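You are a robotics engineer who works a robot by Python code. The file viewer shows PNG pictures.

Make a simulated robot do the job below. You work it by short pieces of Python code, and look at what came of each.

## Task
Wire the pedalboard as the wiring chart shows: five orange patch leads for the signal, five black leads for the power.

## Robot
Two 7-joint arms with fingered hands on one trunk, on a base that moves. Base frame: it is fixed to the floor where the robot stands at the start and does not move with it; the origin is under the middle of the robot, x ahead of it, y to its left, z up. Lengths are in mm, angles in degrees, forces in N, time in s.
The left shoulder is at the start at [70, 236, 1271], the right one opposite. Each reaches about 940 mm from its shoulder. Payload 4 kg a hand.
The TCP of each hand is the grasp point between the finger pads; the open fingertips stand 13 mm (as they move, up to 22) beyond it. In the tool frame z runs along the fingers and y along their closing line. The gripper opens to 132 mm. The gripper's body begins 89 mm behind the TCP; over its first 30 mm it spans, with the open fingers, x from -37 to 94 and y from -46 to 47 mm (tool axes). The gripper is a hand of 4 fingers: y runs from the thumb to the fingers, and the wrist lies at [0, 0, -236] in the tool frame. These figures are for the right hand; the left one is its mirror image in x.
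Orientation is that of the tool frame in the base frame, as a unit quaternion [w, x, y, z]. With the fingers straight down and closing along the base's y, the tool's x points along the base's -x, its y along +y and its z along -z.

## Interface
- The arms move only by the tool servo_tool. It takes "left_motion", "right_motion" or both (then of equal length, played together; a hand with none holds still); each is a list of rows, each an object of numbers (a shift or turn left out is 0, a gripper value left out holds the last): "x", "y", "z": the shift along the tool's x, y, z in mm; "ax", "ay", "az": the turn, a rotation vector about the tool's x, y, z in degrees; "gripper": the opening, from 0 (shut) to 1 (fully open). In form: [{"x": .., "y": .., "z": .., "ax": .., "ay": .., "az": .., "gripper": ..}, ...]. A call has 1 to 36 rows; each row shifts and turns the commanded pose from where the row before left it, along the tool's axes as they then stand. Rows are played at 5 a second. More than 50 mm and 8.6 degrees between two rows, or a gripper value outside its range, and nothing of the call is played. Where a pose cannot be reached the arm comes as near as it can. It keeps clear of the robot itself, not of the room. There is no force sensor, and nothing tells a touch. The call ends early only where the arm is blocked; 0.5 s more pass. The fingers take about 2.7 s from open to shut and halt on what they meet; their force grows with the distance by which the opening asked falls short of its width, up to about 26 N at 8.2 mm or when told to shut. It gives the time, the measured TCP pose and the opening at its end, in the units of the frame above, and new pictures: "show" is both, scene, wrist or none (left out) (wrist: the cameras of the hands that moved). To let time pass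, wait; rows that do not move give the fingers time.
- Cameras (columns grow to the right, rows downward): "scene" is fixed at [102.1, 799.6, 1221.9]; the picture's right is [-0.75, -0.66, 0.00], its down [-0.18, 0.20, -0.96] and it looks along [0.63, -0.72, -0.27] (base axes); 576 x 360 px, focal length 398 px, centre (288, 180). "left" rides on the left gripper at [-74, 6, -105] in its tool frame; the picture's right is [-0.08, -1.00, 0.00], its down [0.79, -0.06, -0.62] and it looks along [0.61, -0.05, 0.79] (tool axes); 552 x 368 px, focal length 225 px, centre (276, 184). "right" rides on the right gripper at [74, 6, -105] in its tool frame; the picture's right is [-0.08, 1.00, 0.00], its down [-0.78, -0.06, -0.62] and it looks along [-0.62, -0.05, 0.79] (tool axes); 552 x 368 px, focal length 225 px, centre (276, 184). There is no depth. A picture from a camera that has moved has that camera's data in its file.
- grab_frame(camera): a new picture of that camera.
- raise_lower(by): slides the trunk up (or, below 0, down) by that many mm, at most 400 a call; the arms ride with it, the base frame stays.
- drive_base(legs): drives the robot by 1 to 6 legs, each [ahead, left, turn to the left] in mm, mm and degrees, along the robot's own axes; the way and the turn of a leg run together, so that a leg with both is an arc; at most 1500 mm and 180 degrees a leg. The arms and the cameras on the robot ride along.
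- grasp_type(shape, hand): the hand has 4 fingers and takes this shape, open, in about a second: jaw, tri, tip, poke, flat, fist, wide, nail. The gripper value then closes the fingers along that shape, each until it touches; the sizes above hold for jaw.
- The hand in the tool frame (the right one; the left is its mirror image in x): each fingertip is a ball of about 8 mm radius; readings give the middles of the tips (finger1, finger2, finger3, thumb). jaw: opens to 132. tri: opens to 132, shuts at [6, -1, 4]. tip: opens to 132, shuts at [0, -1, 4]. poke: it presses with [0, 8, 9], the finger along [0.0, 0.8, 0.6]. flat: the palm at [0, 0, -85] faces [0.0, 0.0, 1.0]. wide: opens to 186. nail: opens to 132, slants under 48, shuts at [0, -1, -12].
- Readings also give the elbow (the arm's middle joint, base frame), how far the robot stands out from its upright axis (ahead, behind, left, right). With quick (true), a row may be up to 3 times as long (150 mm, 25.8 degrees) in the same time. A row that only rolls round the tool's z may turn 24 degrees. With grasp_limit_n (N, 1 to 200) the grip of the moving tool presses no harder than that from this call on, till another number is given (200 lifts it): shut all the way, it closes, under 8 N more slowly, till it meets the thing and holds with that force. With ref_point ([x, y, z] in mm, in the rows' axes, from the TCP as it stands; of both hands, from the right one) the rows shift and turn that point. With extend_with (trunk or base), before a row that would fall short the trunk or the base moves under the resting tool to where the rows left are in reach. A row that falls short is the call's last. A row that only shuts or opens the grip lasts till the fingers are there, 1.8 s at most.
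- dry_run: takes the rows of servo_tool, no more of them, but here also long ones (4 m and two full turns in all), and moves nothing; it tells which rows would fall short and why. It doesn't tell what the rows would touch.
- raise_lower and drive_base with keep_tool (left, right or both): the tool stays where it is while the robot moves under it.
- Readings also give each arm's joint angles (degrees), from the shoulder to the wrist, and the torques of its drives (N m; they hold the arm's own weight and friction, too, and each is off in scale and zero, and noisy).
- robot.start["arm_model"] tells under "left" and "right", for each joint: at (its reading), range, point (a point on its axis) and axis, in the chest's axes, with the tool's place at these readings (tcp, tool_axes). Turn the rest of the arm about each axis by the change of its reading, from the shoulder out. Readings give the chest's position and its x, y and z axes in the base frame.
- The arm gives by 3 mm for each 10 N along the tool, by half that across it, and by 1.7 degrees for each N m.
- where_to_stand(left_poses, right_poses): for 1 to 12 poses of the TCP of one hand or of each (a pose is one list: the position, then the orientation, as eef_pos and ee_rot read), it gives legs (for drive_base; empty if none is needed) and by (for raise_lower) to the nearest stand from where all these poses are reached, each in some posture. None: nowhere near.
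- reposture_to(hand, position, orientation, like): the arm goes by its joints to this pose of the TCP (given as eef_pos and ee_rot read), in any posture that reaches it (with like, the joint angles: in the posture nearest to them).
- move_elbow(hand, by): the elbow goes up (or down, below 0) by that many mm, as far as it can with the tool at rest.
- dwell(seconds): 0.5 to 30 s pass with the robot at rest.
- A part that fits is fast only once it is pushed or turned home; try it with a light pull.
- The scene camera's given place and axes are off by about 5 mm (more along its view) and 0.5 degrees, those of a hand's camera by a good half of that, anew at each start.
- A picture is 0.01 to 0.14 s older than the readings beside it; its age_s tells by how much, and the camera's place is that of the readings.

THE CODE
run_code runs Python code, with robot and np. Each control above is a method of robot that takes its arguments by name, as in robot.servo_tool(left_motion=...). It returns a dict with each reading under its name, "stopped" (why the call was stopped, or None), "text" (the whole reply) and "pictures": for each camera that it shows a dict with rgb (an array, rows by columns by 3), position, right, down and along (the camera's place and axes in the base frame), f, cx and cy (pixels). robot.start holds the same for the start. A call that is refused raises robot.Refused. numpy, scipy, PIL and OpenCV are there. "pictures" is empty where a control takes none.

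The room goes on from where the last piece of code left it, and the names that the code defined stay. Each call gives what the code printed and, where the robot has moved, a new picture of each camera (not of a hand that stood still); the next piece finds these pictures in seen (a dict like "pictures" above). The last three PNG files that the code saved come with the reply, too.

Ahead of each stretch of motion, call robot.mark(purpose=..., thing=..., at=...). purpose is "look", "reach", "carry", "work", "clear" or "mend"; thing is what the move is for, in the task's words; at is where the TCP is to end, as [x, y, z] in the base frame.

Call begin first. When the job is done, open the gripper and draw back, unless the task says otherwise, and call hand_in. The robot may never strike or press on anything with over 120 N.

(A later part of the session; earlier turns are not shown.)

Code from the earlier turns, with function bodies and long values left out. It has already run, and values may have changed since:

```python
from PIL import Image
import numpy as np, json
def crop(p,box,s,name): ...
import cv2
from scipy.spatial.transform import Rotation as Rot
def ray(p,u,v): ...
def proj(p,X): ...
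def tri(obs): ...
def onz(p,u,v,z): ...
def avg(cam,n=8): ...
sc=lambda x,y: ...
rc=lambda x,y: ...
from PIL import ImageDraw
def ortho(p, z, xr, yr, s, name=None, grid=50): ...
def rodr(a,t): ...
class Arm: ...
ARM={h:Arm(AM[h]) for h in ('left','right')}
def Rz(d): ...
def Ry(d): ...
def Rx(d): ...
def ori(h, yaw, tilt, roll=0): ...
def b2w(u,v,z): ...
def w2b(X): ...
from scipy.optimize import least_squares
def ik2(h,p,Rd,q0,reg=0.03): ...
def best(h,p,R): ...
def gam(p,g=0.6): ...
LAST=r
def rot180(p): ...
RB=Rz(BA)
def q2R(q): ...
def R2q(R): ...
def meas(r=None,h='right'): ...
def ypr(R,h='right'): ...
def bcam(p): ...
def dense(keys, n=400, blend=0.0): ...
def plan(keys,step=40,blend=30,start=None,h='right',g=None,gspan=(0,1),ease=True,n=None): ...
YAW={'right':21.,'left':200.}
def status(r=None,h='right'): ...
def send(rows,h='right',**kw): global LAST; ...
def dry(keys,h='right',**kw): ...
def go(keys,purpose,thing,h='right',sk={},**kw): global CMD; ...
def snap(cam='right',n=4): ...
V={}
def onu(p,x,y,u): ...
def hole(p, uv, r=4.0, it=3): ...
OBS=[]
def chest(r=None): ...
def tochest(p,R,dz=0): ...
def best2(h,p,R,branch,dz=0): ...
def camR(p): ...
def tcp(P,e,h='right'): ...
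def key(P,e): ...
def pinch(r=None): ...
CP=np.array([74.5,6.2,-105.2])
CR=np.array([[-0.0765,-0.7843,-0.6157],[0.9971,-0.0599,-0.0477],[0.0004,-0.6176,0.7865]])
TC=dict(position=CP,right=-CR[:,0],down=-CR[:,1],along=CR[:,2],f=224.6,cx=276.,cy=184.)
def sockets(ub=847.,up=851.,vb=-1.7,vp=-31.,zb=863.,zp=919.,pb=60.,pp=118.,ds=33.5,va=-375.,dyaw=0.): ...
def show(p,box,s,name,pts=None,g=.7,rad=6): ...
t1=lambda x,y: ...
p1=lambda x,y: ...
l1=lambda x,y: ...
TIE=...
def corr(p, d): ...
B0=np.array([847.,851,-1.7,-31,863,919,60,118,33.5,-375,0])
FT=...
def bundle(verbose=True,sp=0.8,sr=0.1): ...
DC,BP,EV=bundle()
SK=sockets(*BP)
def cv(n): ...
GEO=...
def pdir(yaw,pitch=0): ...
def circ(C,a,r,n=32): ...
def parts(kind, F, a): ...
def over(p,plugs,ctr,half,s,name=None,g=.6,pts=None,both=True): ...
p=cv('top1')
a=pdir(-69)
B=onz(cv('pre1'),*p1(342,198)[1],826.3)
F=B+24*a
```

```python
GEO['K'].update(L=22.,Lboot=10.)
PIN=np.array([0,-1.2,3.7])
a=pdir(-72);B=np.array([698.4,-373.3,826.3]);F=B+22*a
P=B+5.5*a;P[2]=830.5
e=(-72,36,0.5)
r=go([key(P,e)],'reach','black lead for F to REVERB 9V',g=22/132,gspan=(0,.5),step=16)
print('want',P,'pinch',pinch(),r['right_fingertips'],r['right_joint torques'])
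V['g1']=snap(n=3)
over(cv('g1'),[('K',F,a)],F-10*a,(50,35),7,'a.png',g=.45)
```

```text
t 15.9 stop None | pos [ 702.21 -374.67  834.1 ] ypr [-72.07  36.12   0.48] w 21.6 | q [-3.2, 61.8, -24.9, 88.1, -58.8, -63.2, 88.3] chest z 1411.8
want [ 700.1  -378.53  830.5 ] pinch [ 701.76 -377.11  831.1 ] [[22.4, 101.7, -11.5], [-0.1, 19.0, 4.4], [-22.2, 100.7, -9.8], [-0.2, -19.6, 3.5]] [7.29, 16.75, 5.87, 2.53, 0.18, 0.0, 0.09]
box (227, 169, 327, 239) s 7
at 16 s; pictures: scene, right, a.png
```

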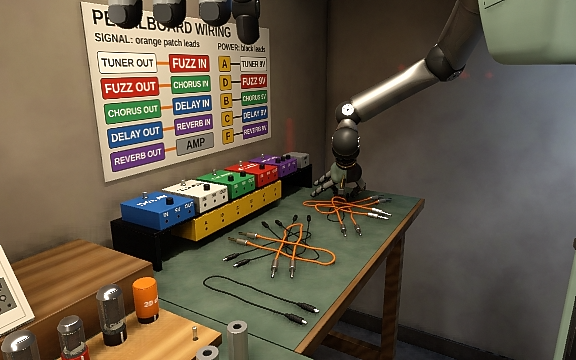

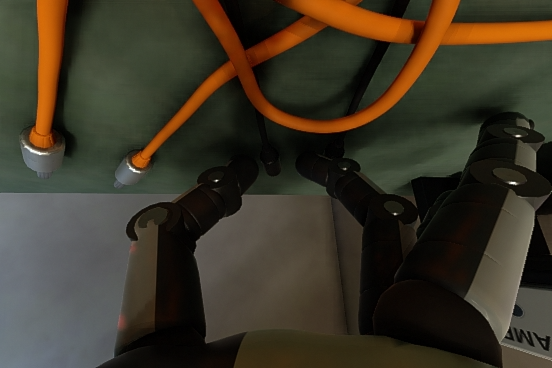

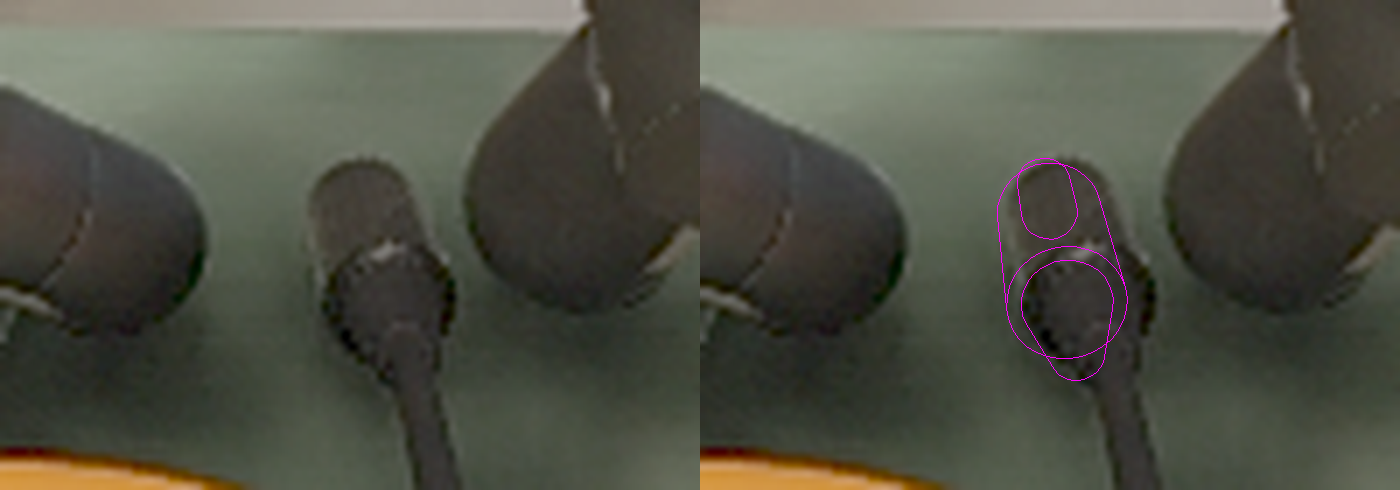

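```python
def nudge(d,purpose,thing,n=2,g=None,h='right',de=None,hold=0,**kw):
    # small shift d in board axes (and optional turn to angles de about the pinch), from the commanded pose
    p,R=meas(h=h);dp=R.T@np.array(d,float)/n
    rows=[dict(x=float(dp[0]),y=float(dp[1]),z=float(dp[2])) for i in range(n)]
    if g is not None:rows.append(dict(gripper=g))
    rows+=[dict(x=0.)]*hold
    robot.mark(purpose=purpose,thing=thing,at=[round(float(x),1) for x in RB@(p+d)])
    r=send(rows,h,**kw);status(r,h);return r
TH='black lead for F to REVERB 9V'
R=meas()[1]
r=nudge(-3.5*R[:,1]+[0,0,-1.2],'reach',TH,n=1,g=0.0,grasp_limit_n=15)
print('pinch',pinch(),r['right_fingertips'],r['right_joint torques'])
V['g2']=snap(n=3)
over(cv('g2'),[('K',F,a)],F-10*a,(50,35),7,'a.png',g=.45)
print(r['text'])
```

```text
t 17.5 stop None | pos [ 698.22 -375.83  834.5 ] ypr [-71.97  36.07   0.29] w 3.7 | q [-3.7, 62.1, -24.9, 88.4, -58.8, -63.1, 88.6] chest z 1410.6
pinch [ 697.76 -378.27  831.5 ] [[23.0, 97.1, -7.2], [-0.7, 7.6, 4.6], [-22.8, 96.5, -6.5], [-0.5, -12.8, 2.7]] [7.07, 15.09, 6.14, 2.82, 0.73, 0.61, 0.1]
box (220, 168, 320, 238) s 7
clock: 17.5
left_eef_pos: [319.8, 613.6, 1251.6]
left_ee_rot: [-0.001, -0.277, 0.961, 0.0]
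left_gripper_width: 131.8
left_shape: jaw
left_fingertips: [[-22.8, 74.3, 4.7], [0.2, 73.8, 5.2], [22.9, 73.9, 5.0], [-0.4, -76.2, 3.9]]
left_joint angles: [-15.1, 134.0, 22.2, 126.5, -62.8, 33.5, -120.4]
left_joint torques: [11.56, 8.95, 5.55, -4.21, -0.07, -0.11, -0.09]
left_elbow: [32.0, 604.0, 1643.7]
right_eef_pos: [757.1, -235.7, 834.5]
right_ee_rot: [0.268, 0.483, 0.819, -0.155]
right_gripper_width: 3.7
right_shape: tip
right_fingertips: [[23.0, 97.1, -7.2], [-0.7, 7.6, 4.6], [-22.8, 96.5, -6.5], [-0.5, -12.8, 2.7]]
right_joint angles: [-3.7, 62.1, -24.9, 88.4, -58.8, -63.1, 88.6]
right_joint torques: [7.07, 15.09, 6.14, 2.82, 0.73, 0.61, 0.1]
right_elbow: [506.5, -296.8, 1237.3]
right joints allow a turn about the tool's z of: [280.0, -290.0]
trunk travel left (down, up): [-889.0, 51.0]
robot x, y, heading: [149.1, 110.5, 31.9]
stands out: [512.0, 288.0, 561.0, 652.0]
chest position: [150.2, 113.4, 1410.6]
chest axes: [[0.8479, 0.5302, -0.0014], [-0.5302, 0.8479, -0.0002], [0.001, 0.0009, 1.0]]
at 17 s; pictures: scene, right, a.png
```

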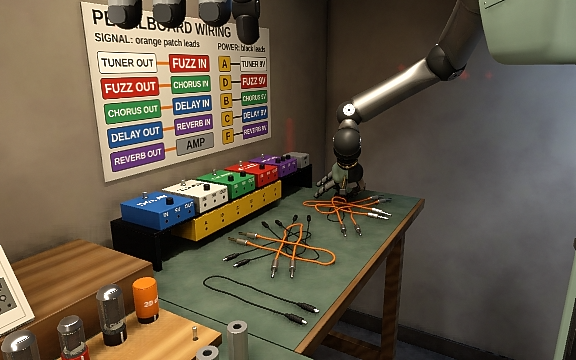

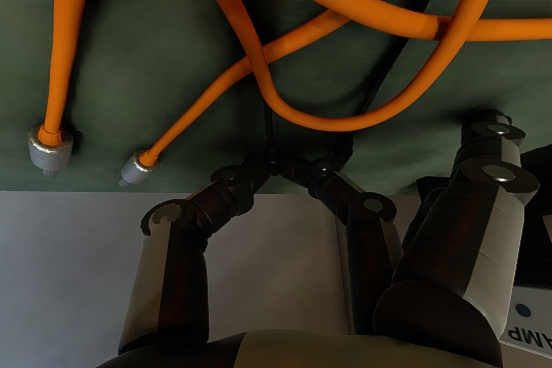

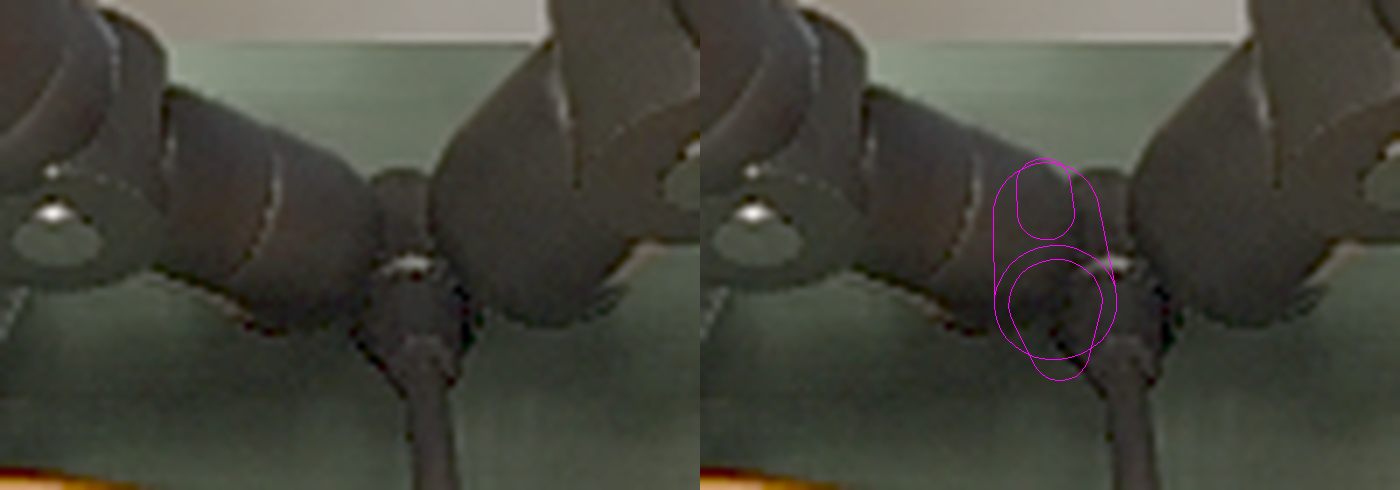

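```python
def grip(w,purpose,thing,h='right',**kw):
    robot.mark(purpose=purpose,thing=thing,at=[round(float(x),1) for x in LAST[h+'_eef_pos']])
    r=send([dict(gripper=w/132)],h,**kw);status(r,h);print('pinch',pinch(),r[h+'_fingertips'],r[h+'_joint torques']);return r
pc=cv('g2');uv=np.array([220+413/7,168+315/7]);o,d=ray(pc,*uv);t=((B-o)@a)/(d@a);B2=o+t*d;print('rear now',B2)
r=grip(21,'mend',TH)
B=np.array([B2[0],B2[1],826.3]);F=B+22*a
P=B+5*a;P[2]=828.3
e=(-72,28,0)
r=go([key(P,e)],'mend',TH,n=2)
print('want',P,'pinch',pinch(),r['right_fingertips'],r['right_joint torques'])
V['g3']=snap(n=3)
over(cv('g3'),[('K',F,a)],F-10*a,(50,35),7,'a.png',g=.45)
```

```text
rear now [ 694.01 -374.73  824.92]
t 19.2 stop None | pos [ 698.43 -376.28  835.1 ] ypr [-71.89  36.05   0.53] w 23.5 | q [-3.8, 62.2, -25.0, 88.5, -58.4, -63.0, 88.5] chest z 1409.6
pinch [ 698.   -378.72  832.1 ] [[23.1, 101.7, -12.8], [-0.6, 18.0, 5.8], [-23.9, 99.3, -8.6], [0.1, -23.1, 3.1]] [5.88, 15.02, 6.18, 2.06, 0.26, 0.19, 0.24]
t 20.1 stop None | pos [ 697.4  -376.89  835.3 ] ypr [-72.2   28.07   0.06] w 20.3 | q [-5.7, 65.1, -21.6, 87.7, -59.8, -51.8, 87.5] chest z 1410.5
want [ 695.55 -379.48  828.3 ] pinch [ 696.79 -378.92  832.03] [[23.1, 101.7, -12.8], [0.3, 18.1, 4.7], [-23.9, 99.3, -8.6], [0.5, -18.2, 3.4]] [4.42, 12.73, 4.31, 2.75, 0.22, 1.44, 0.21]
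box (227, 168, 327, 238) s 7
at 20 s; pictures: scene, right, a.png
```

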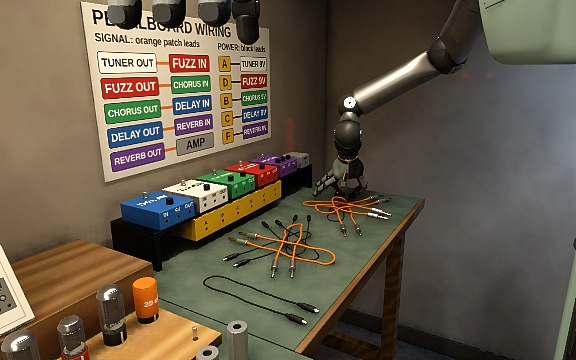

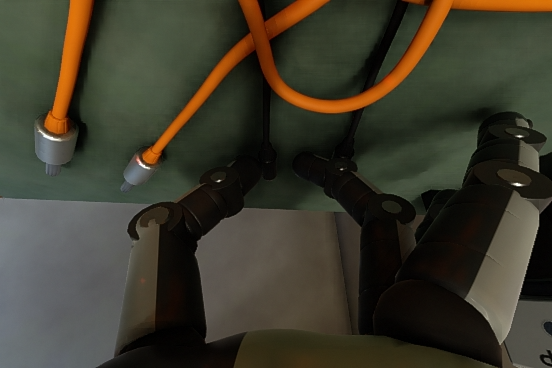

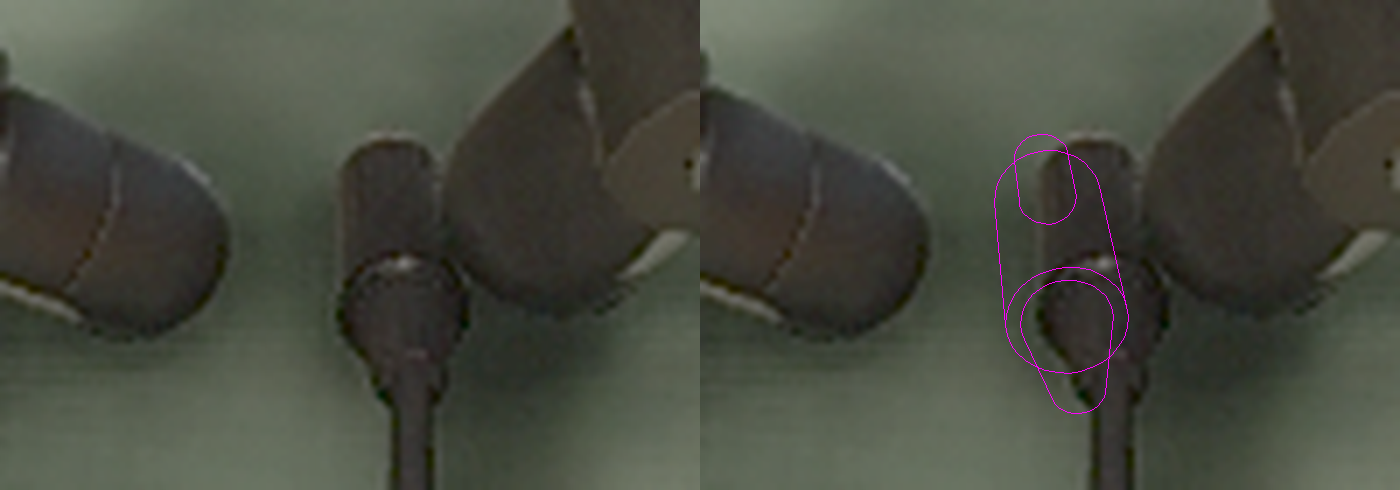

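```python
O5=[]
for tt,tr in ((TIE[0],TIE[2]),(TIE[1],TIE[3])):
    Xt=tri([(cv(n),*uv) for n,uv in tt])[0];Xr=tri([(cv(n),*uv) for n,uv in tr])[0];aa=(Xt-Xr);print(np.linalg.norm(aa),Xr);aa/=np.linalg.norm(aa);O5.append(('O',Xr+28*aa,aa))
ims=[]
for n in ['pre1','g1','g2','g3']:
    ims.append(over(cv(n),O5,(O5[0][1]+O5[1][1])/2,(75,32),4.6,None,g=.5,both=False))
    pc=rot180(V[n]);Rt_=camR(pc)@CR.T;print(n,'tcp from picture',pc['position']-Rt_@CP,ypr(Rt_))
o=Image.new('RGB',(ims[0].width*2,ims[0].height*2))
for i,im in enumerate(ims):o.paste(im,((i%2)*im.width,(i//2)*im.height))
o.save('a.png')
over(cv('g3'),[],F-10*a,(60,35),11,'b.png',g=.4,both=False)
```

```text
54.86426635768391 [ 628.69 -387.2   827.29]
55.74264161502001 [ 597.45 -367.15  826.91]
box (335, 212, 485, 276) s 4.6
pre1 tcp from picture [ 685.72 -342.21  881.61] [-68.84  34.99   0.14]
box (381, 168, 531, 232) s 4.6
g1 tcp from picture [ 700.05 -373.55  835.89] [-72.03  35.85   0.64]
box (375, 168, 525, 232) s 4.6
g2 tcp from picture [ 695.74 -376.18  834.37] [-72.04  36.01   0.38]
box (375, 172, 525, 236) s 4.6
g3 tcp from picture [ 696.58 -378.02  835.54] [-72.12  28.03   0.03]
box (217, 168, 337, 238) s 11
at 20 s; pictures: a.png, b.png
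```

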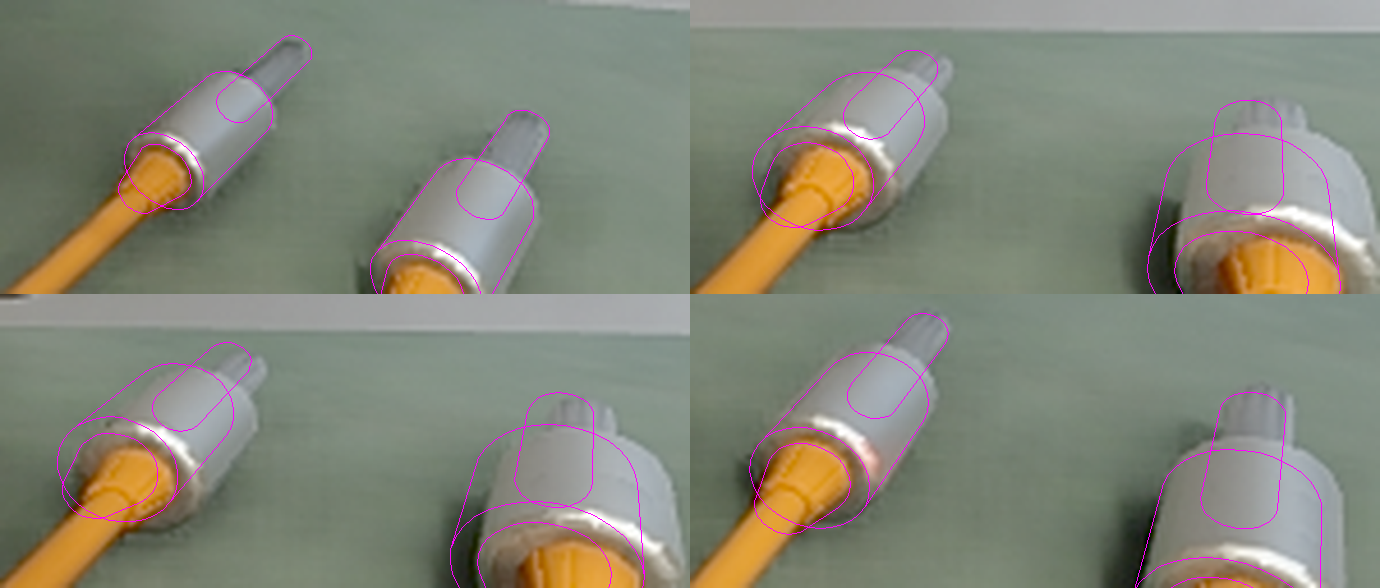

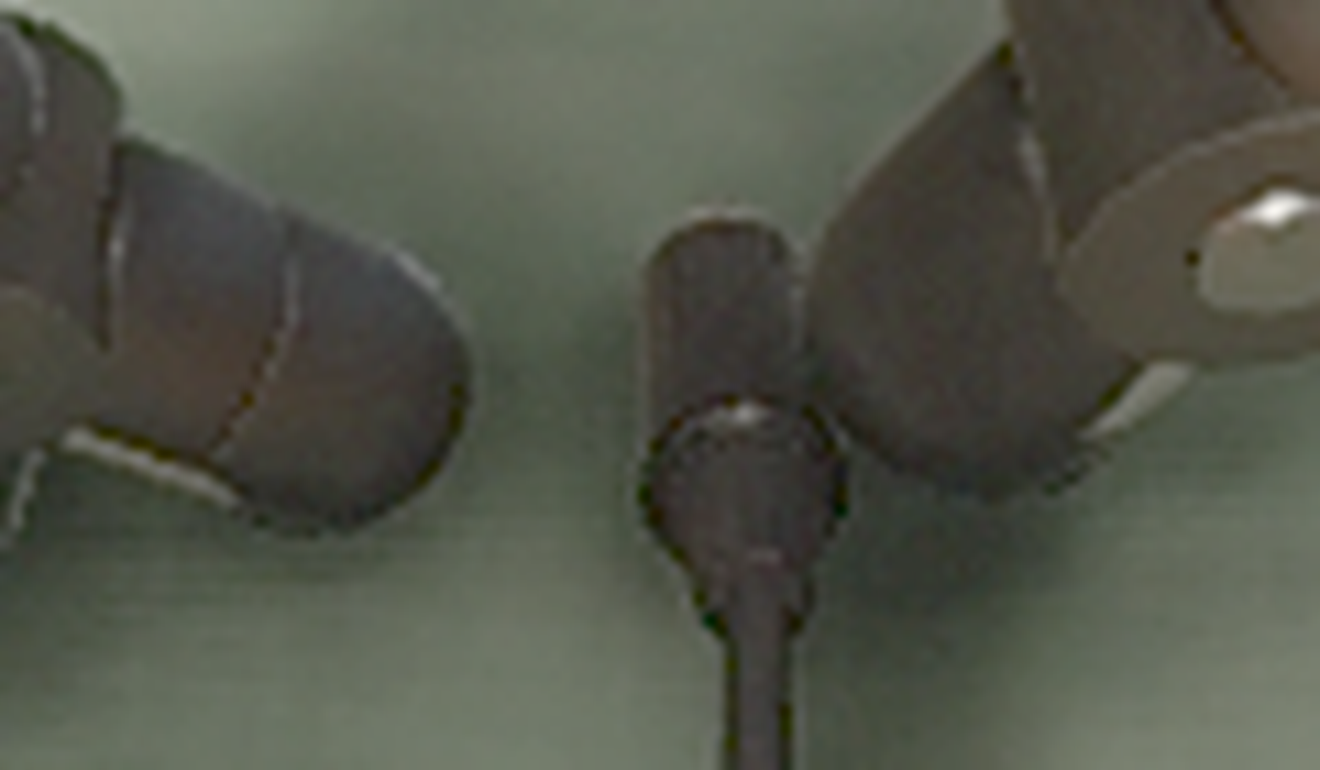

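```python
R=meas()[1]
r=nudge(-2.8*R[:,1]+[0,0,4.0]-1.0*a,'mend',TH,n=1)
def tcp_pic(p):
    pc=rot180(p);Rt_=camR(pc)@CR.T;return pc['position']-Rt_@CP,Rt_
def tcp_fk(r=None):
    r=r or LAST;c,C=chest(r);x,R,_,_=ARM['right'].fk(np.array(r['right_joint angles']));return c+C@x,C@R
V['g4']=snap(n=3)
print('pinch',pinch(),'| tcp',meas()[0],tcp_pic(V['g4'])[0],tcp_fk()[0],r['right_fingertips'],r['right_joint torques'])
over(cv('g4'),[],np.array([277,203]),(60,35),11,'b.png',g=.4,both=False)
```

```text
t 20.8 stop None | pos [ 696.79 -377.39  835.5 ] ypr [-72.14  28.05   0.31] w 21.2 | q [-6.4, 65.5, -21.3, 88.6, -59.7, -51.6, 88.2] chest z 1409.9
pinch [ 696.2  -379.41  832.23] | tcp [ 696.79 -377.39  835.5 ] [ 696.07 -376.32  835.71] [ 695.27 -378.11  836.41] [[23.1, 101.7, -12.8], [0.4, 20.6, 5.4], [-22.6, 101.8, -12.1], [0.5, -18.2, 3.4]] [3.52, 15.12, 4.43, 2.49, -0.45, 0.8, 0.18]
box (217, 168, 337, 238) s 11
at 21 s; pictures: scene, b.png
```

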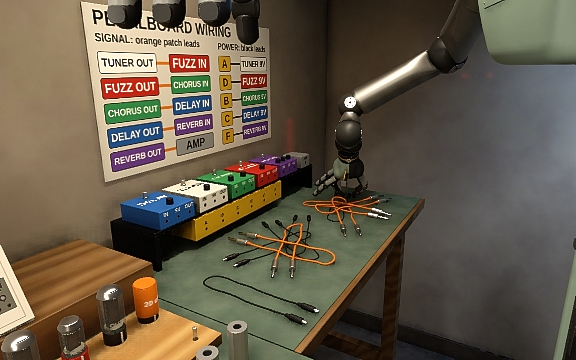

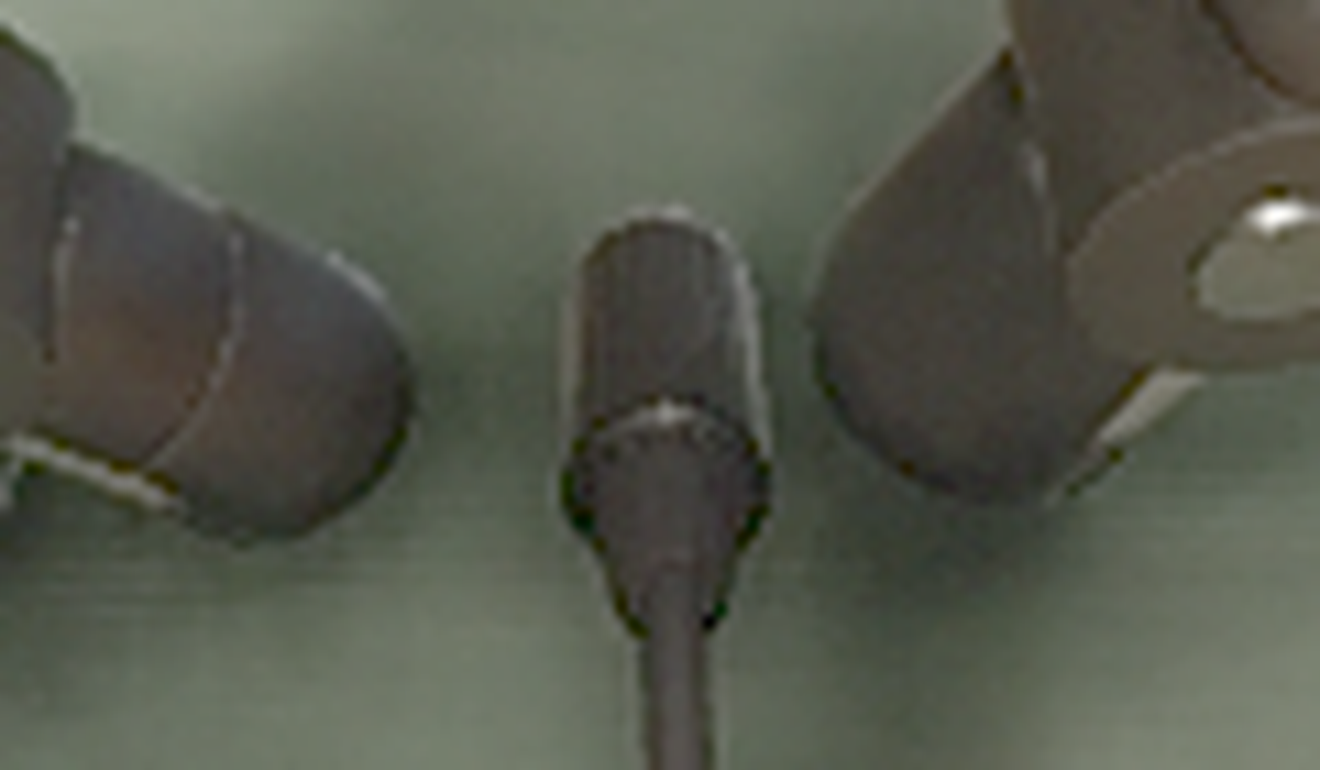

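```python
r=grip(2.5,'reach',TH,grasp_limit_n=12)
V['g5']=snap(n=3)
over(cv('g5'),[],np.array([277,203]),(60,35),11,'b.png',g=.4,both=False)
```

```text
t 22.2 stop None | pos [ 693.21 -378.53  834.6 ] ypr [-72.29  28.14  -0.28] w 4.5 | q [-6.3, 65.3, -21.4, 88.5, -60.6, -51.9, 88.5] chest z 1411.2
pinch [ 692.58 -380.56  831.34] [[23.5, 101.3, -11.1], [0.5, 8.2, 4.1], [-22.5, 100.4, -10.0], [0.0, -13.0, 2.7]] [6.2, 15.22, 6.56, 2.98, 0.73, 0.52, 0.16]
box (217, 168, 337, 238) s 11
at 22 s; pictures: scene, right, b.png
```

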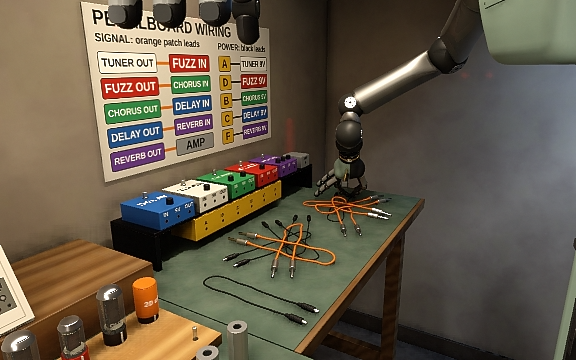

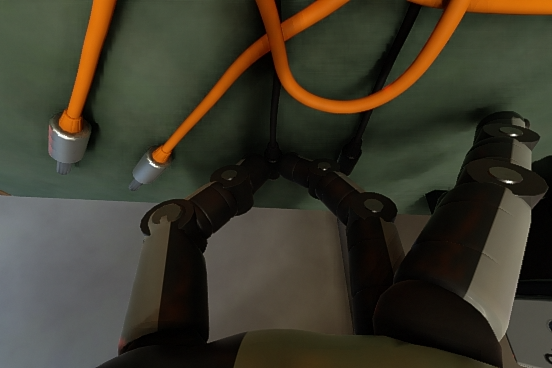

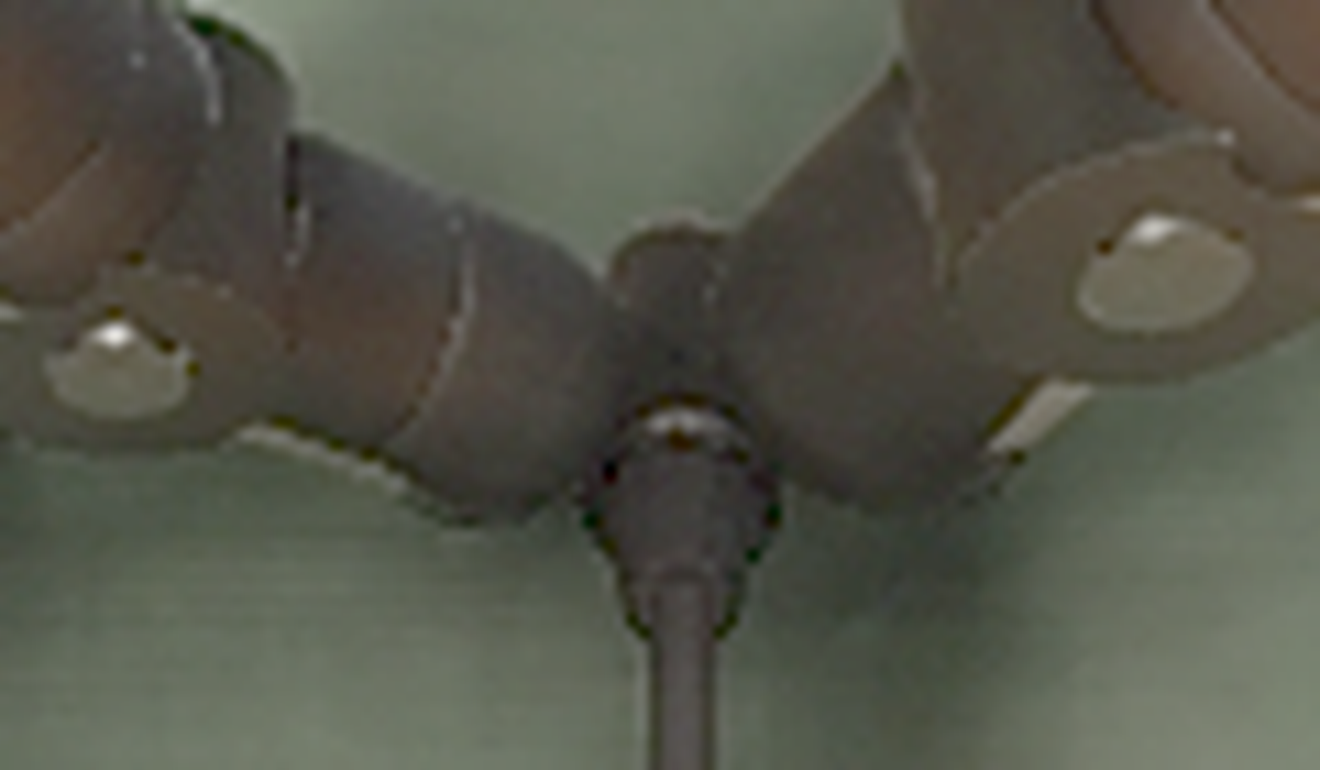

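```python
P0=pinch();e0=tuple(ypr(meas()[1]))
r=go([key(P0+[0,0,26],e0)],'carry',TH,n=4,ease=False)
print(r['right_fingertips'])
V['h1']=snap(n=2)
over(cv('h1'),[],np.array([277,203]),(60,35),11,'b.png',g=.4,both=False)
```

```text
t 23.5 stop None | pos [ 695.86 -379.55  859.6 ] ypr [-72.23  27.88  -0.05] w 3.1 | q [-7.7, 68.1, -18.8, 92.2, -65.2, -50.6, 93.2] chest z 1409.9
[[23.0, 83.7, 1.0], [0.5, 8.2, 4.1], [-23.8, 90.5, -2.4], [-0.1, -12.6, 3.0]]
box (217, 168, 337, 238) s 11
at 23 s; pictures: scene, right, b.png
```

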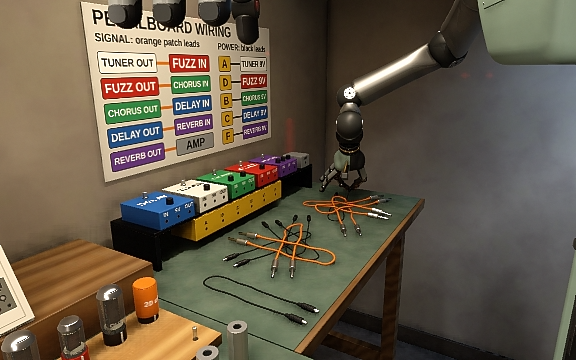

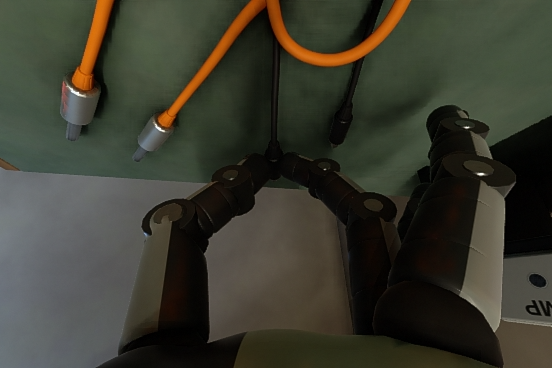

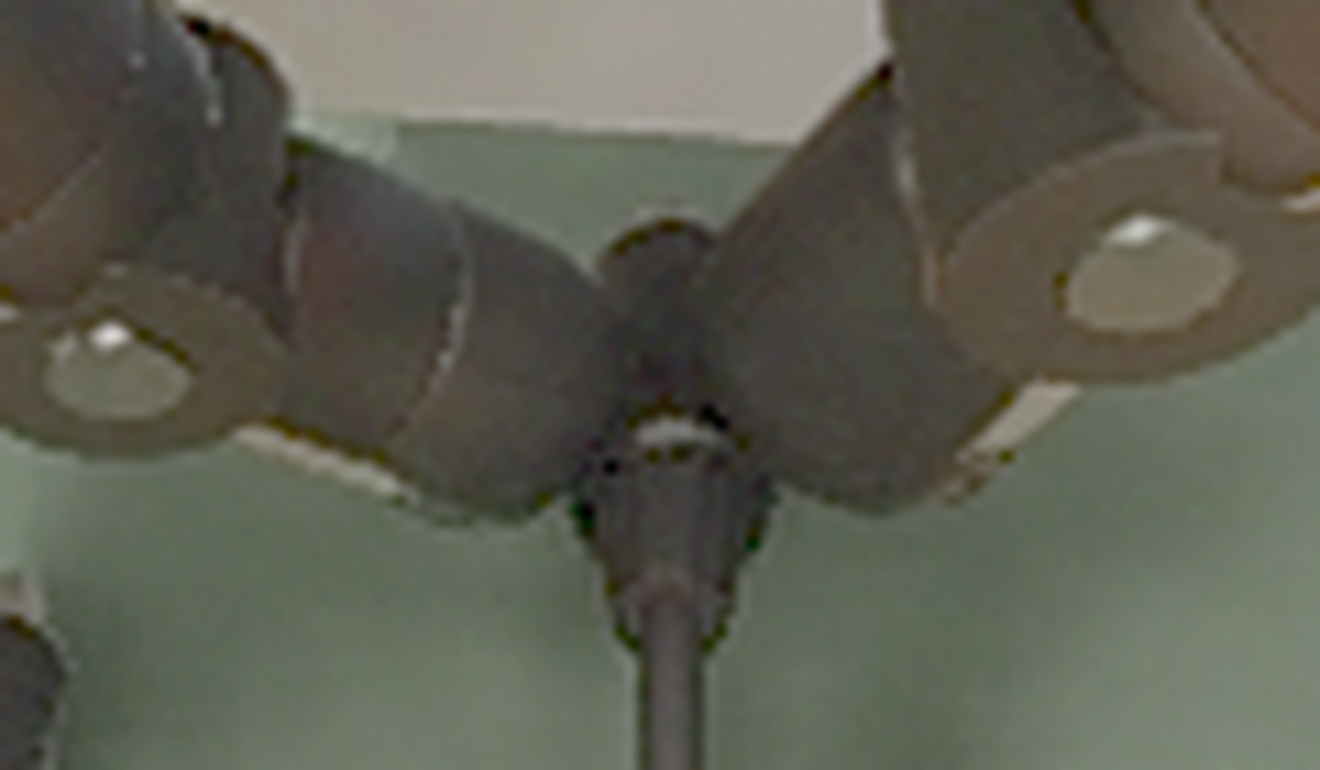

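```python
r=robot.dwell(seconds=1.0);LAST=r;status();print(r['right_fingertips'],r['right_joint torques'])
V['h2']=snap(n=2)
show(V['h2'],(0,0,552,368),2.4,'a.png',g=.55)
```

```text
t 24.5 stop None | pos [ 695.57 -379.49  859.1 ] ypr [-72.23  27.88  -0.05] w 3.1 | q [-7.7, 68.0, -18.9, 92.1, -65.1, -50.7, 93.1] chest z 1409.9
[[23.0, 83.7, 1.0], [0.5, 8.2, 4.1], [-23.0, 92.8, -2.7], [-0.1, -12.6, 3.0]] [6.54, 18.35, 7.13, 2.28, -0.06, -0.49, 0.07]
at 24 s; pictures: scene, a.png
```

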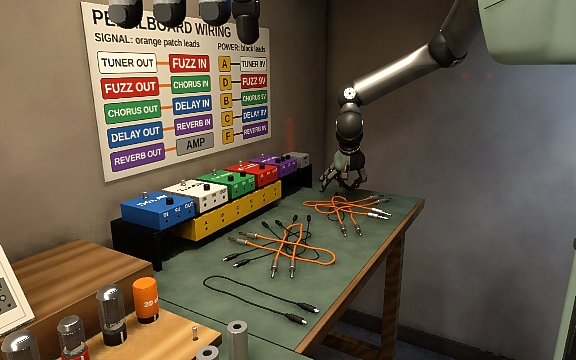

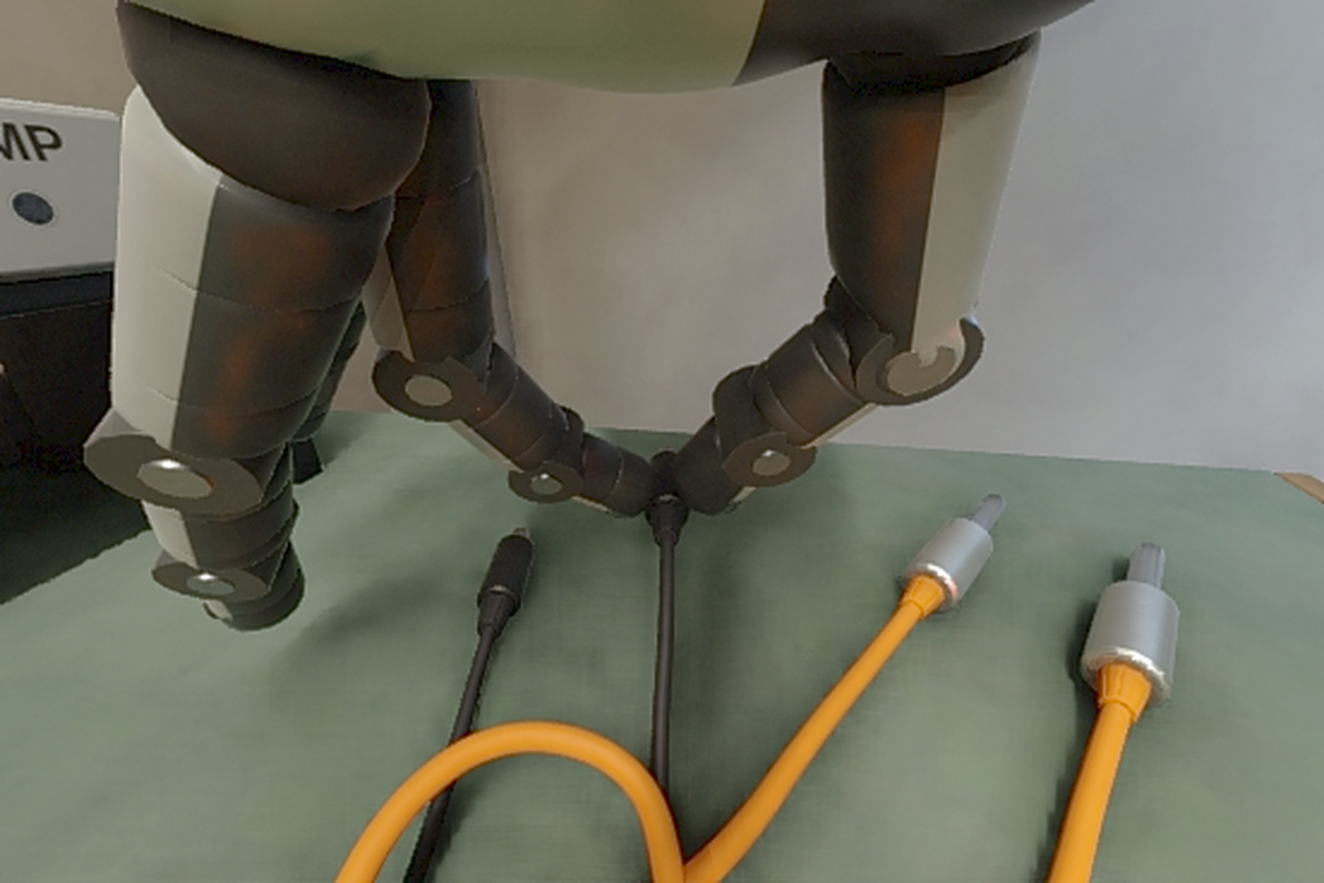

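```python
def blendR(Ra,Rb,w):return Ra@Rot.from_rotvec(w*Rot.from_matrix(Ra.T@Rb).as_rotvec()).as_matrix()
pp,Rp=tcp_pic(V['h2']);pm,Rm=meas()
EST=[(pp+pm)/2,blendR(Rm,Rp,.5)]
def integrate(rows):
    p,R=EST
    for x in rows:
        p=p+R@np.array([x.get('x',0),x.get('y',0),x.get('z',0)]);R=R@Rot.from_rotvec(np.radians([x.get('ax',0),x.get('ay',0),x.get('az',0)])).as_matrix()
    EST[0],EST[1]=p,R
def cpinch():return EST[0]+EST[1]@PIN
def fuse(w=.4):
    pm,Rm=meas();EST[0]=EST[0]+w*(pm-EST[0]);EST[1]=blendR(EST[1],Rm,w)
def stat():
    r=LAST;pm,Rm=meas()
    print('t',r['clock'],'| pinch',pinch(),'meas-cmd',pm-EST[0],'ypr',ypr(Rm),'d',ypr(Rm)-ypr(EST[1]),'w',r['right_gripper_width'],'| q',np.round(r['right_joint angles']).astype(int).tolist(),'tq',r['right_joint torques'])
def run(rows,purpose,thing,free=0.,**kw):
    integrate(rows)
    robot.mark(purpose=purpose,thing=thing,at=[round(float(x),1) for x in RB@EST[0]])
    r=send(rows,'right',**kw);stat()
    if r['stopped']:print(r['text'])
    if free:fuse(free)
    return r
def rowsfor(keys,**kw):
    return plan([key(*k) for k in keys],start=tuple(EST),**kw)
def mv(keys,purpose,thing,free=.4,sk={},check=False,pre=[],post=[],**kw):
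    rows,end,y=rowsfor(keys,**kw);rows=list(pre)+rows+list(post)
    if check:
        d=robot.dry_run(right_motion=rows[:36])
        if 'every row is in reach' not in d['text']:print(d['text']);return None
    YAW['right']=y
    return run(rows,purpose,thing,free,**sk)
r=mv([((730,-320,875),(-50,28,0)),((785,-200,872),(-5,29,0)),((802,-183,867.5),(2,29,0))],'carry',TH,check=True,step=28)
print(r['right_fingertips'])
V['F1']=snap(n=4)
show(cv('F1'),(100,60,452,300),4,'a.png',SK,g=.6)
over(cv('F1'),[],np.array([277,195]),(40,35),14,'b.png',g=.5,both=False)
```

```text
t 28.1 | pinch [ 801.84 -182.92  866.06] meas-cmd [-0.15  0.07 -1.44] ypr [ 2.06 28.92  0.07] d [ 0.06 -0.08  0.07] w 0.3 | q [6, 67, -36, 99, -32, -38, 12] tq [8.64, 16.33, 8.39, 3.75, 0.91, 0.06, 0.09]
[[23.7, 77.9, 2.7], [0.5, 4.5, 4.0], [-22.5, 88.6, -0.5], [-0.1, -8.7, 3.0]]
box (237, 160, 317, 230) s 14
at 28 s; pictures: scene, right, a.png, b.png
```

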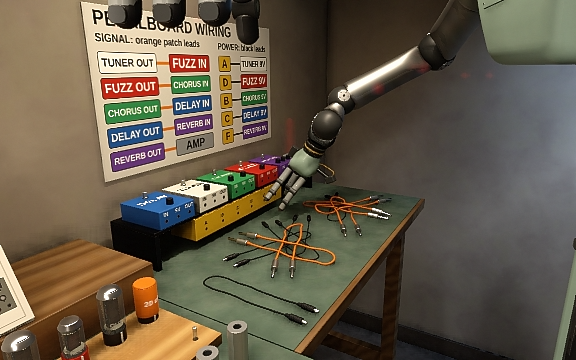

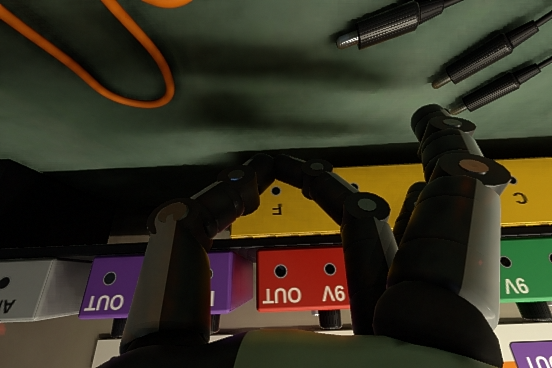

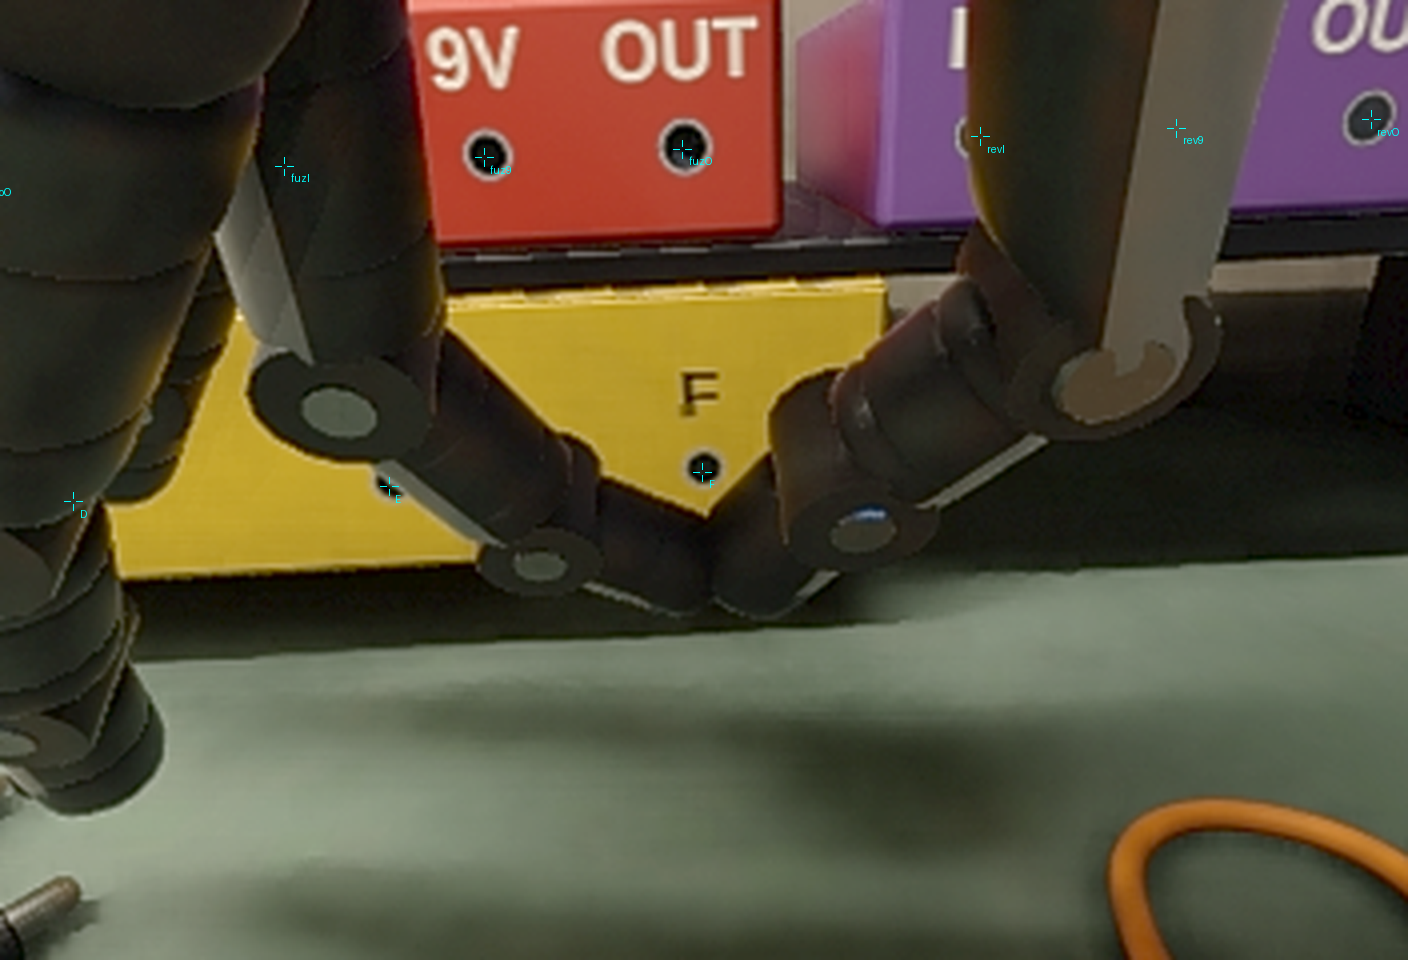

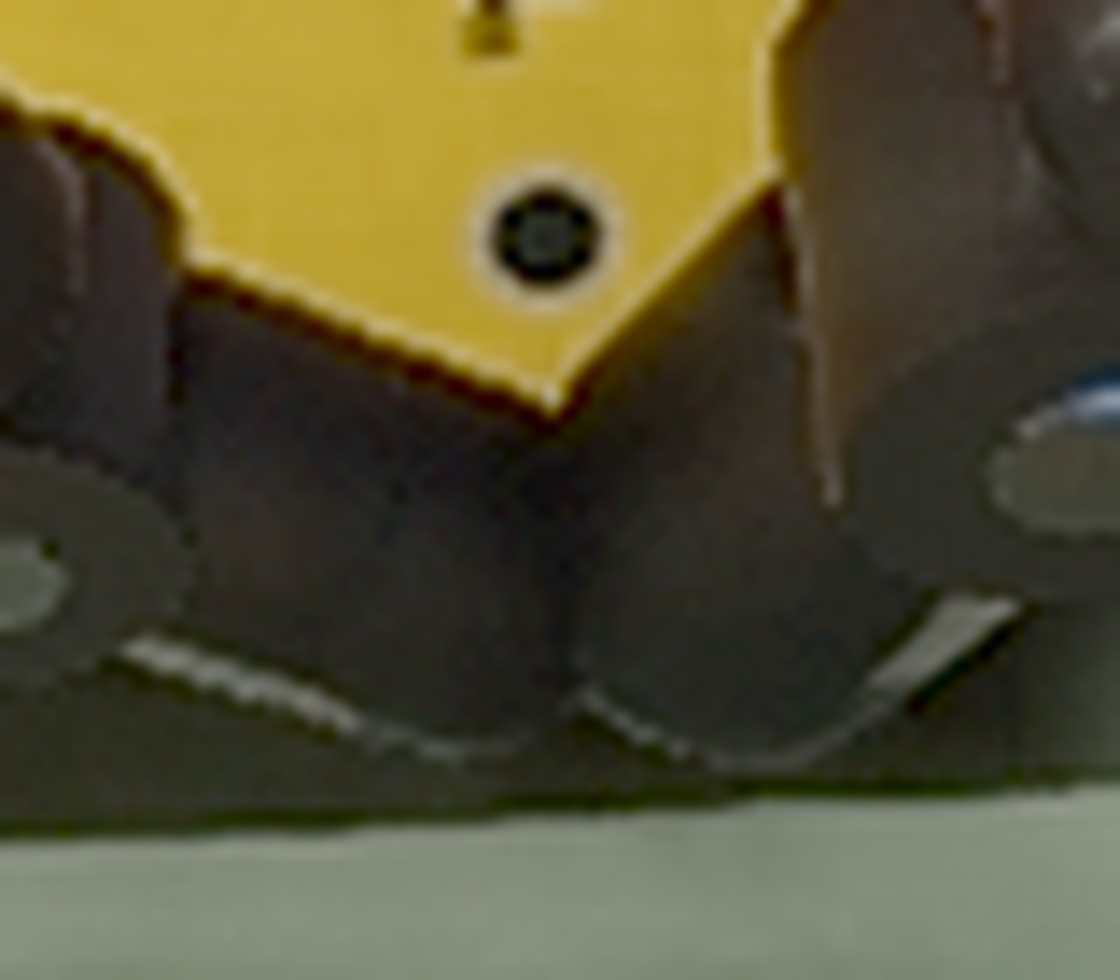

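```python
V['S2']=bcam(avg('scene',4))
show(V['S2'],(280,170,420,250),9,'a.png',g=.7)
ortho(gam(V['S2'],.7),828,(520,880),(-480,-80),3,'b.png')
```

```text
at 28 s; pictures: a.png, b.png
```

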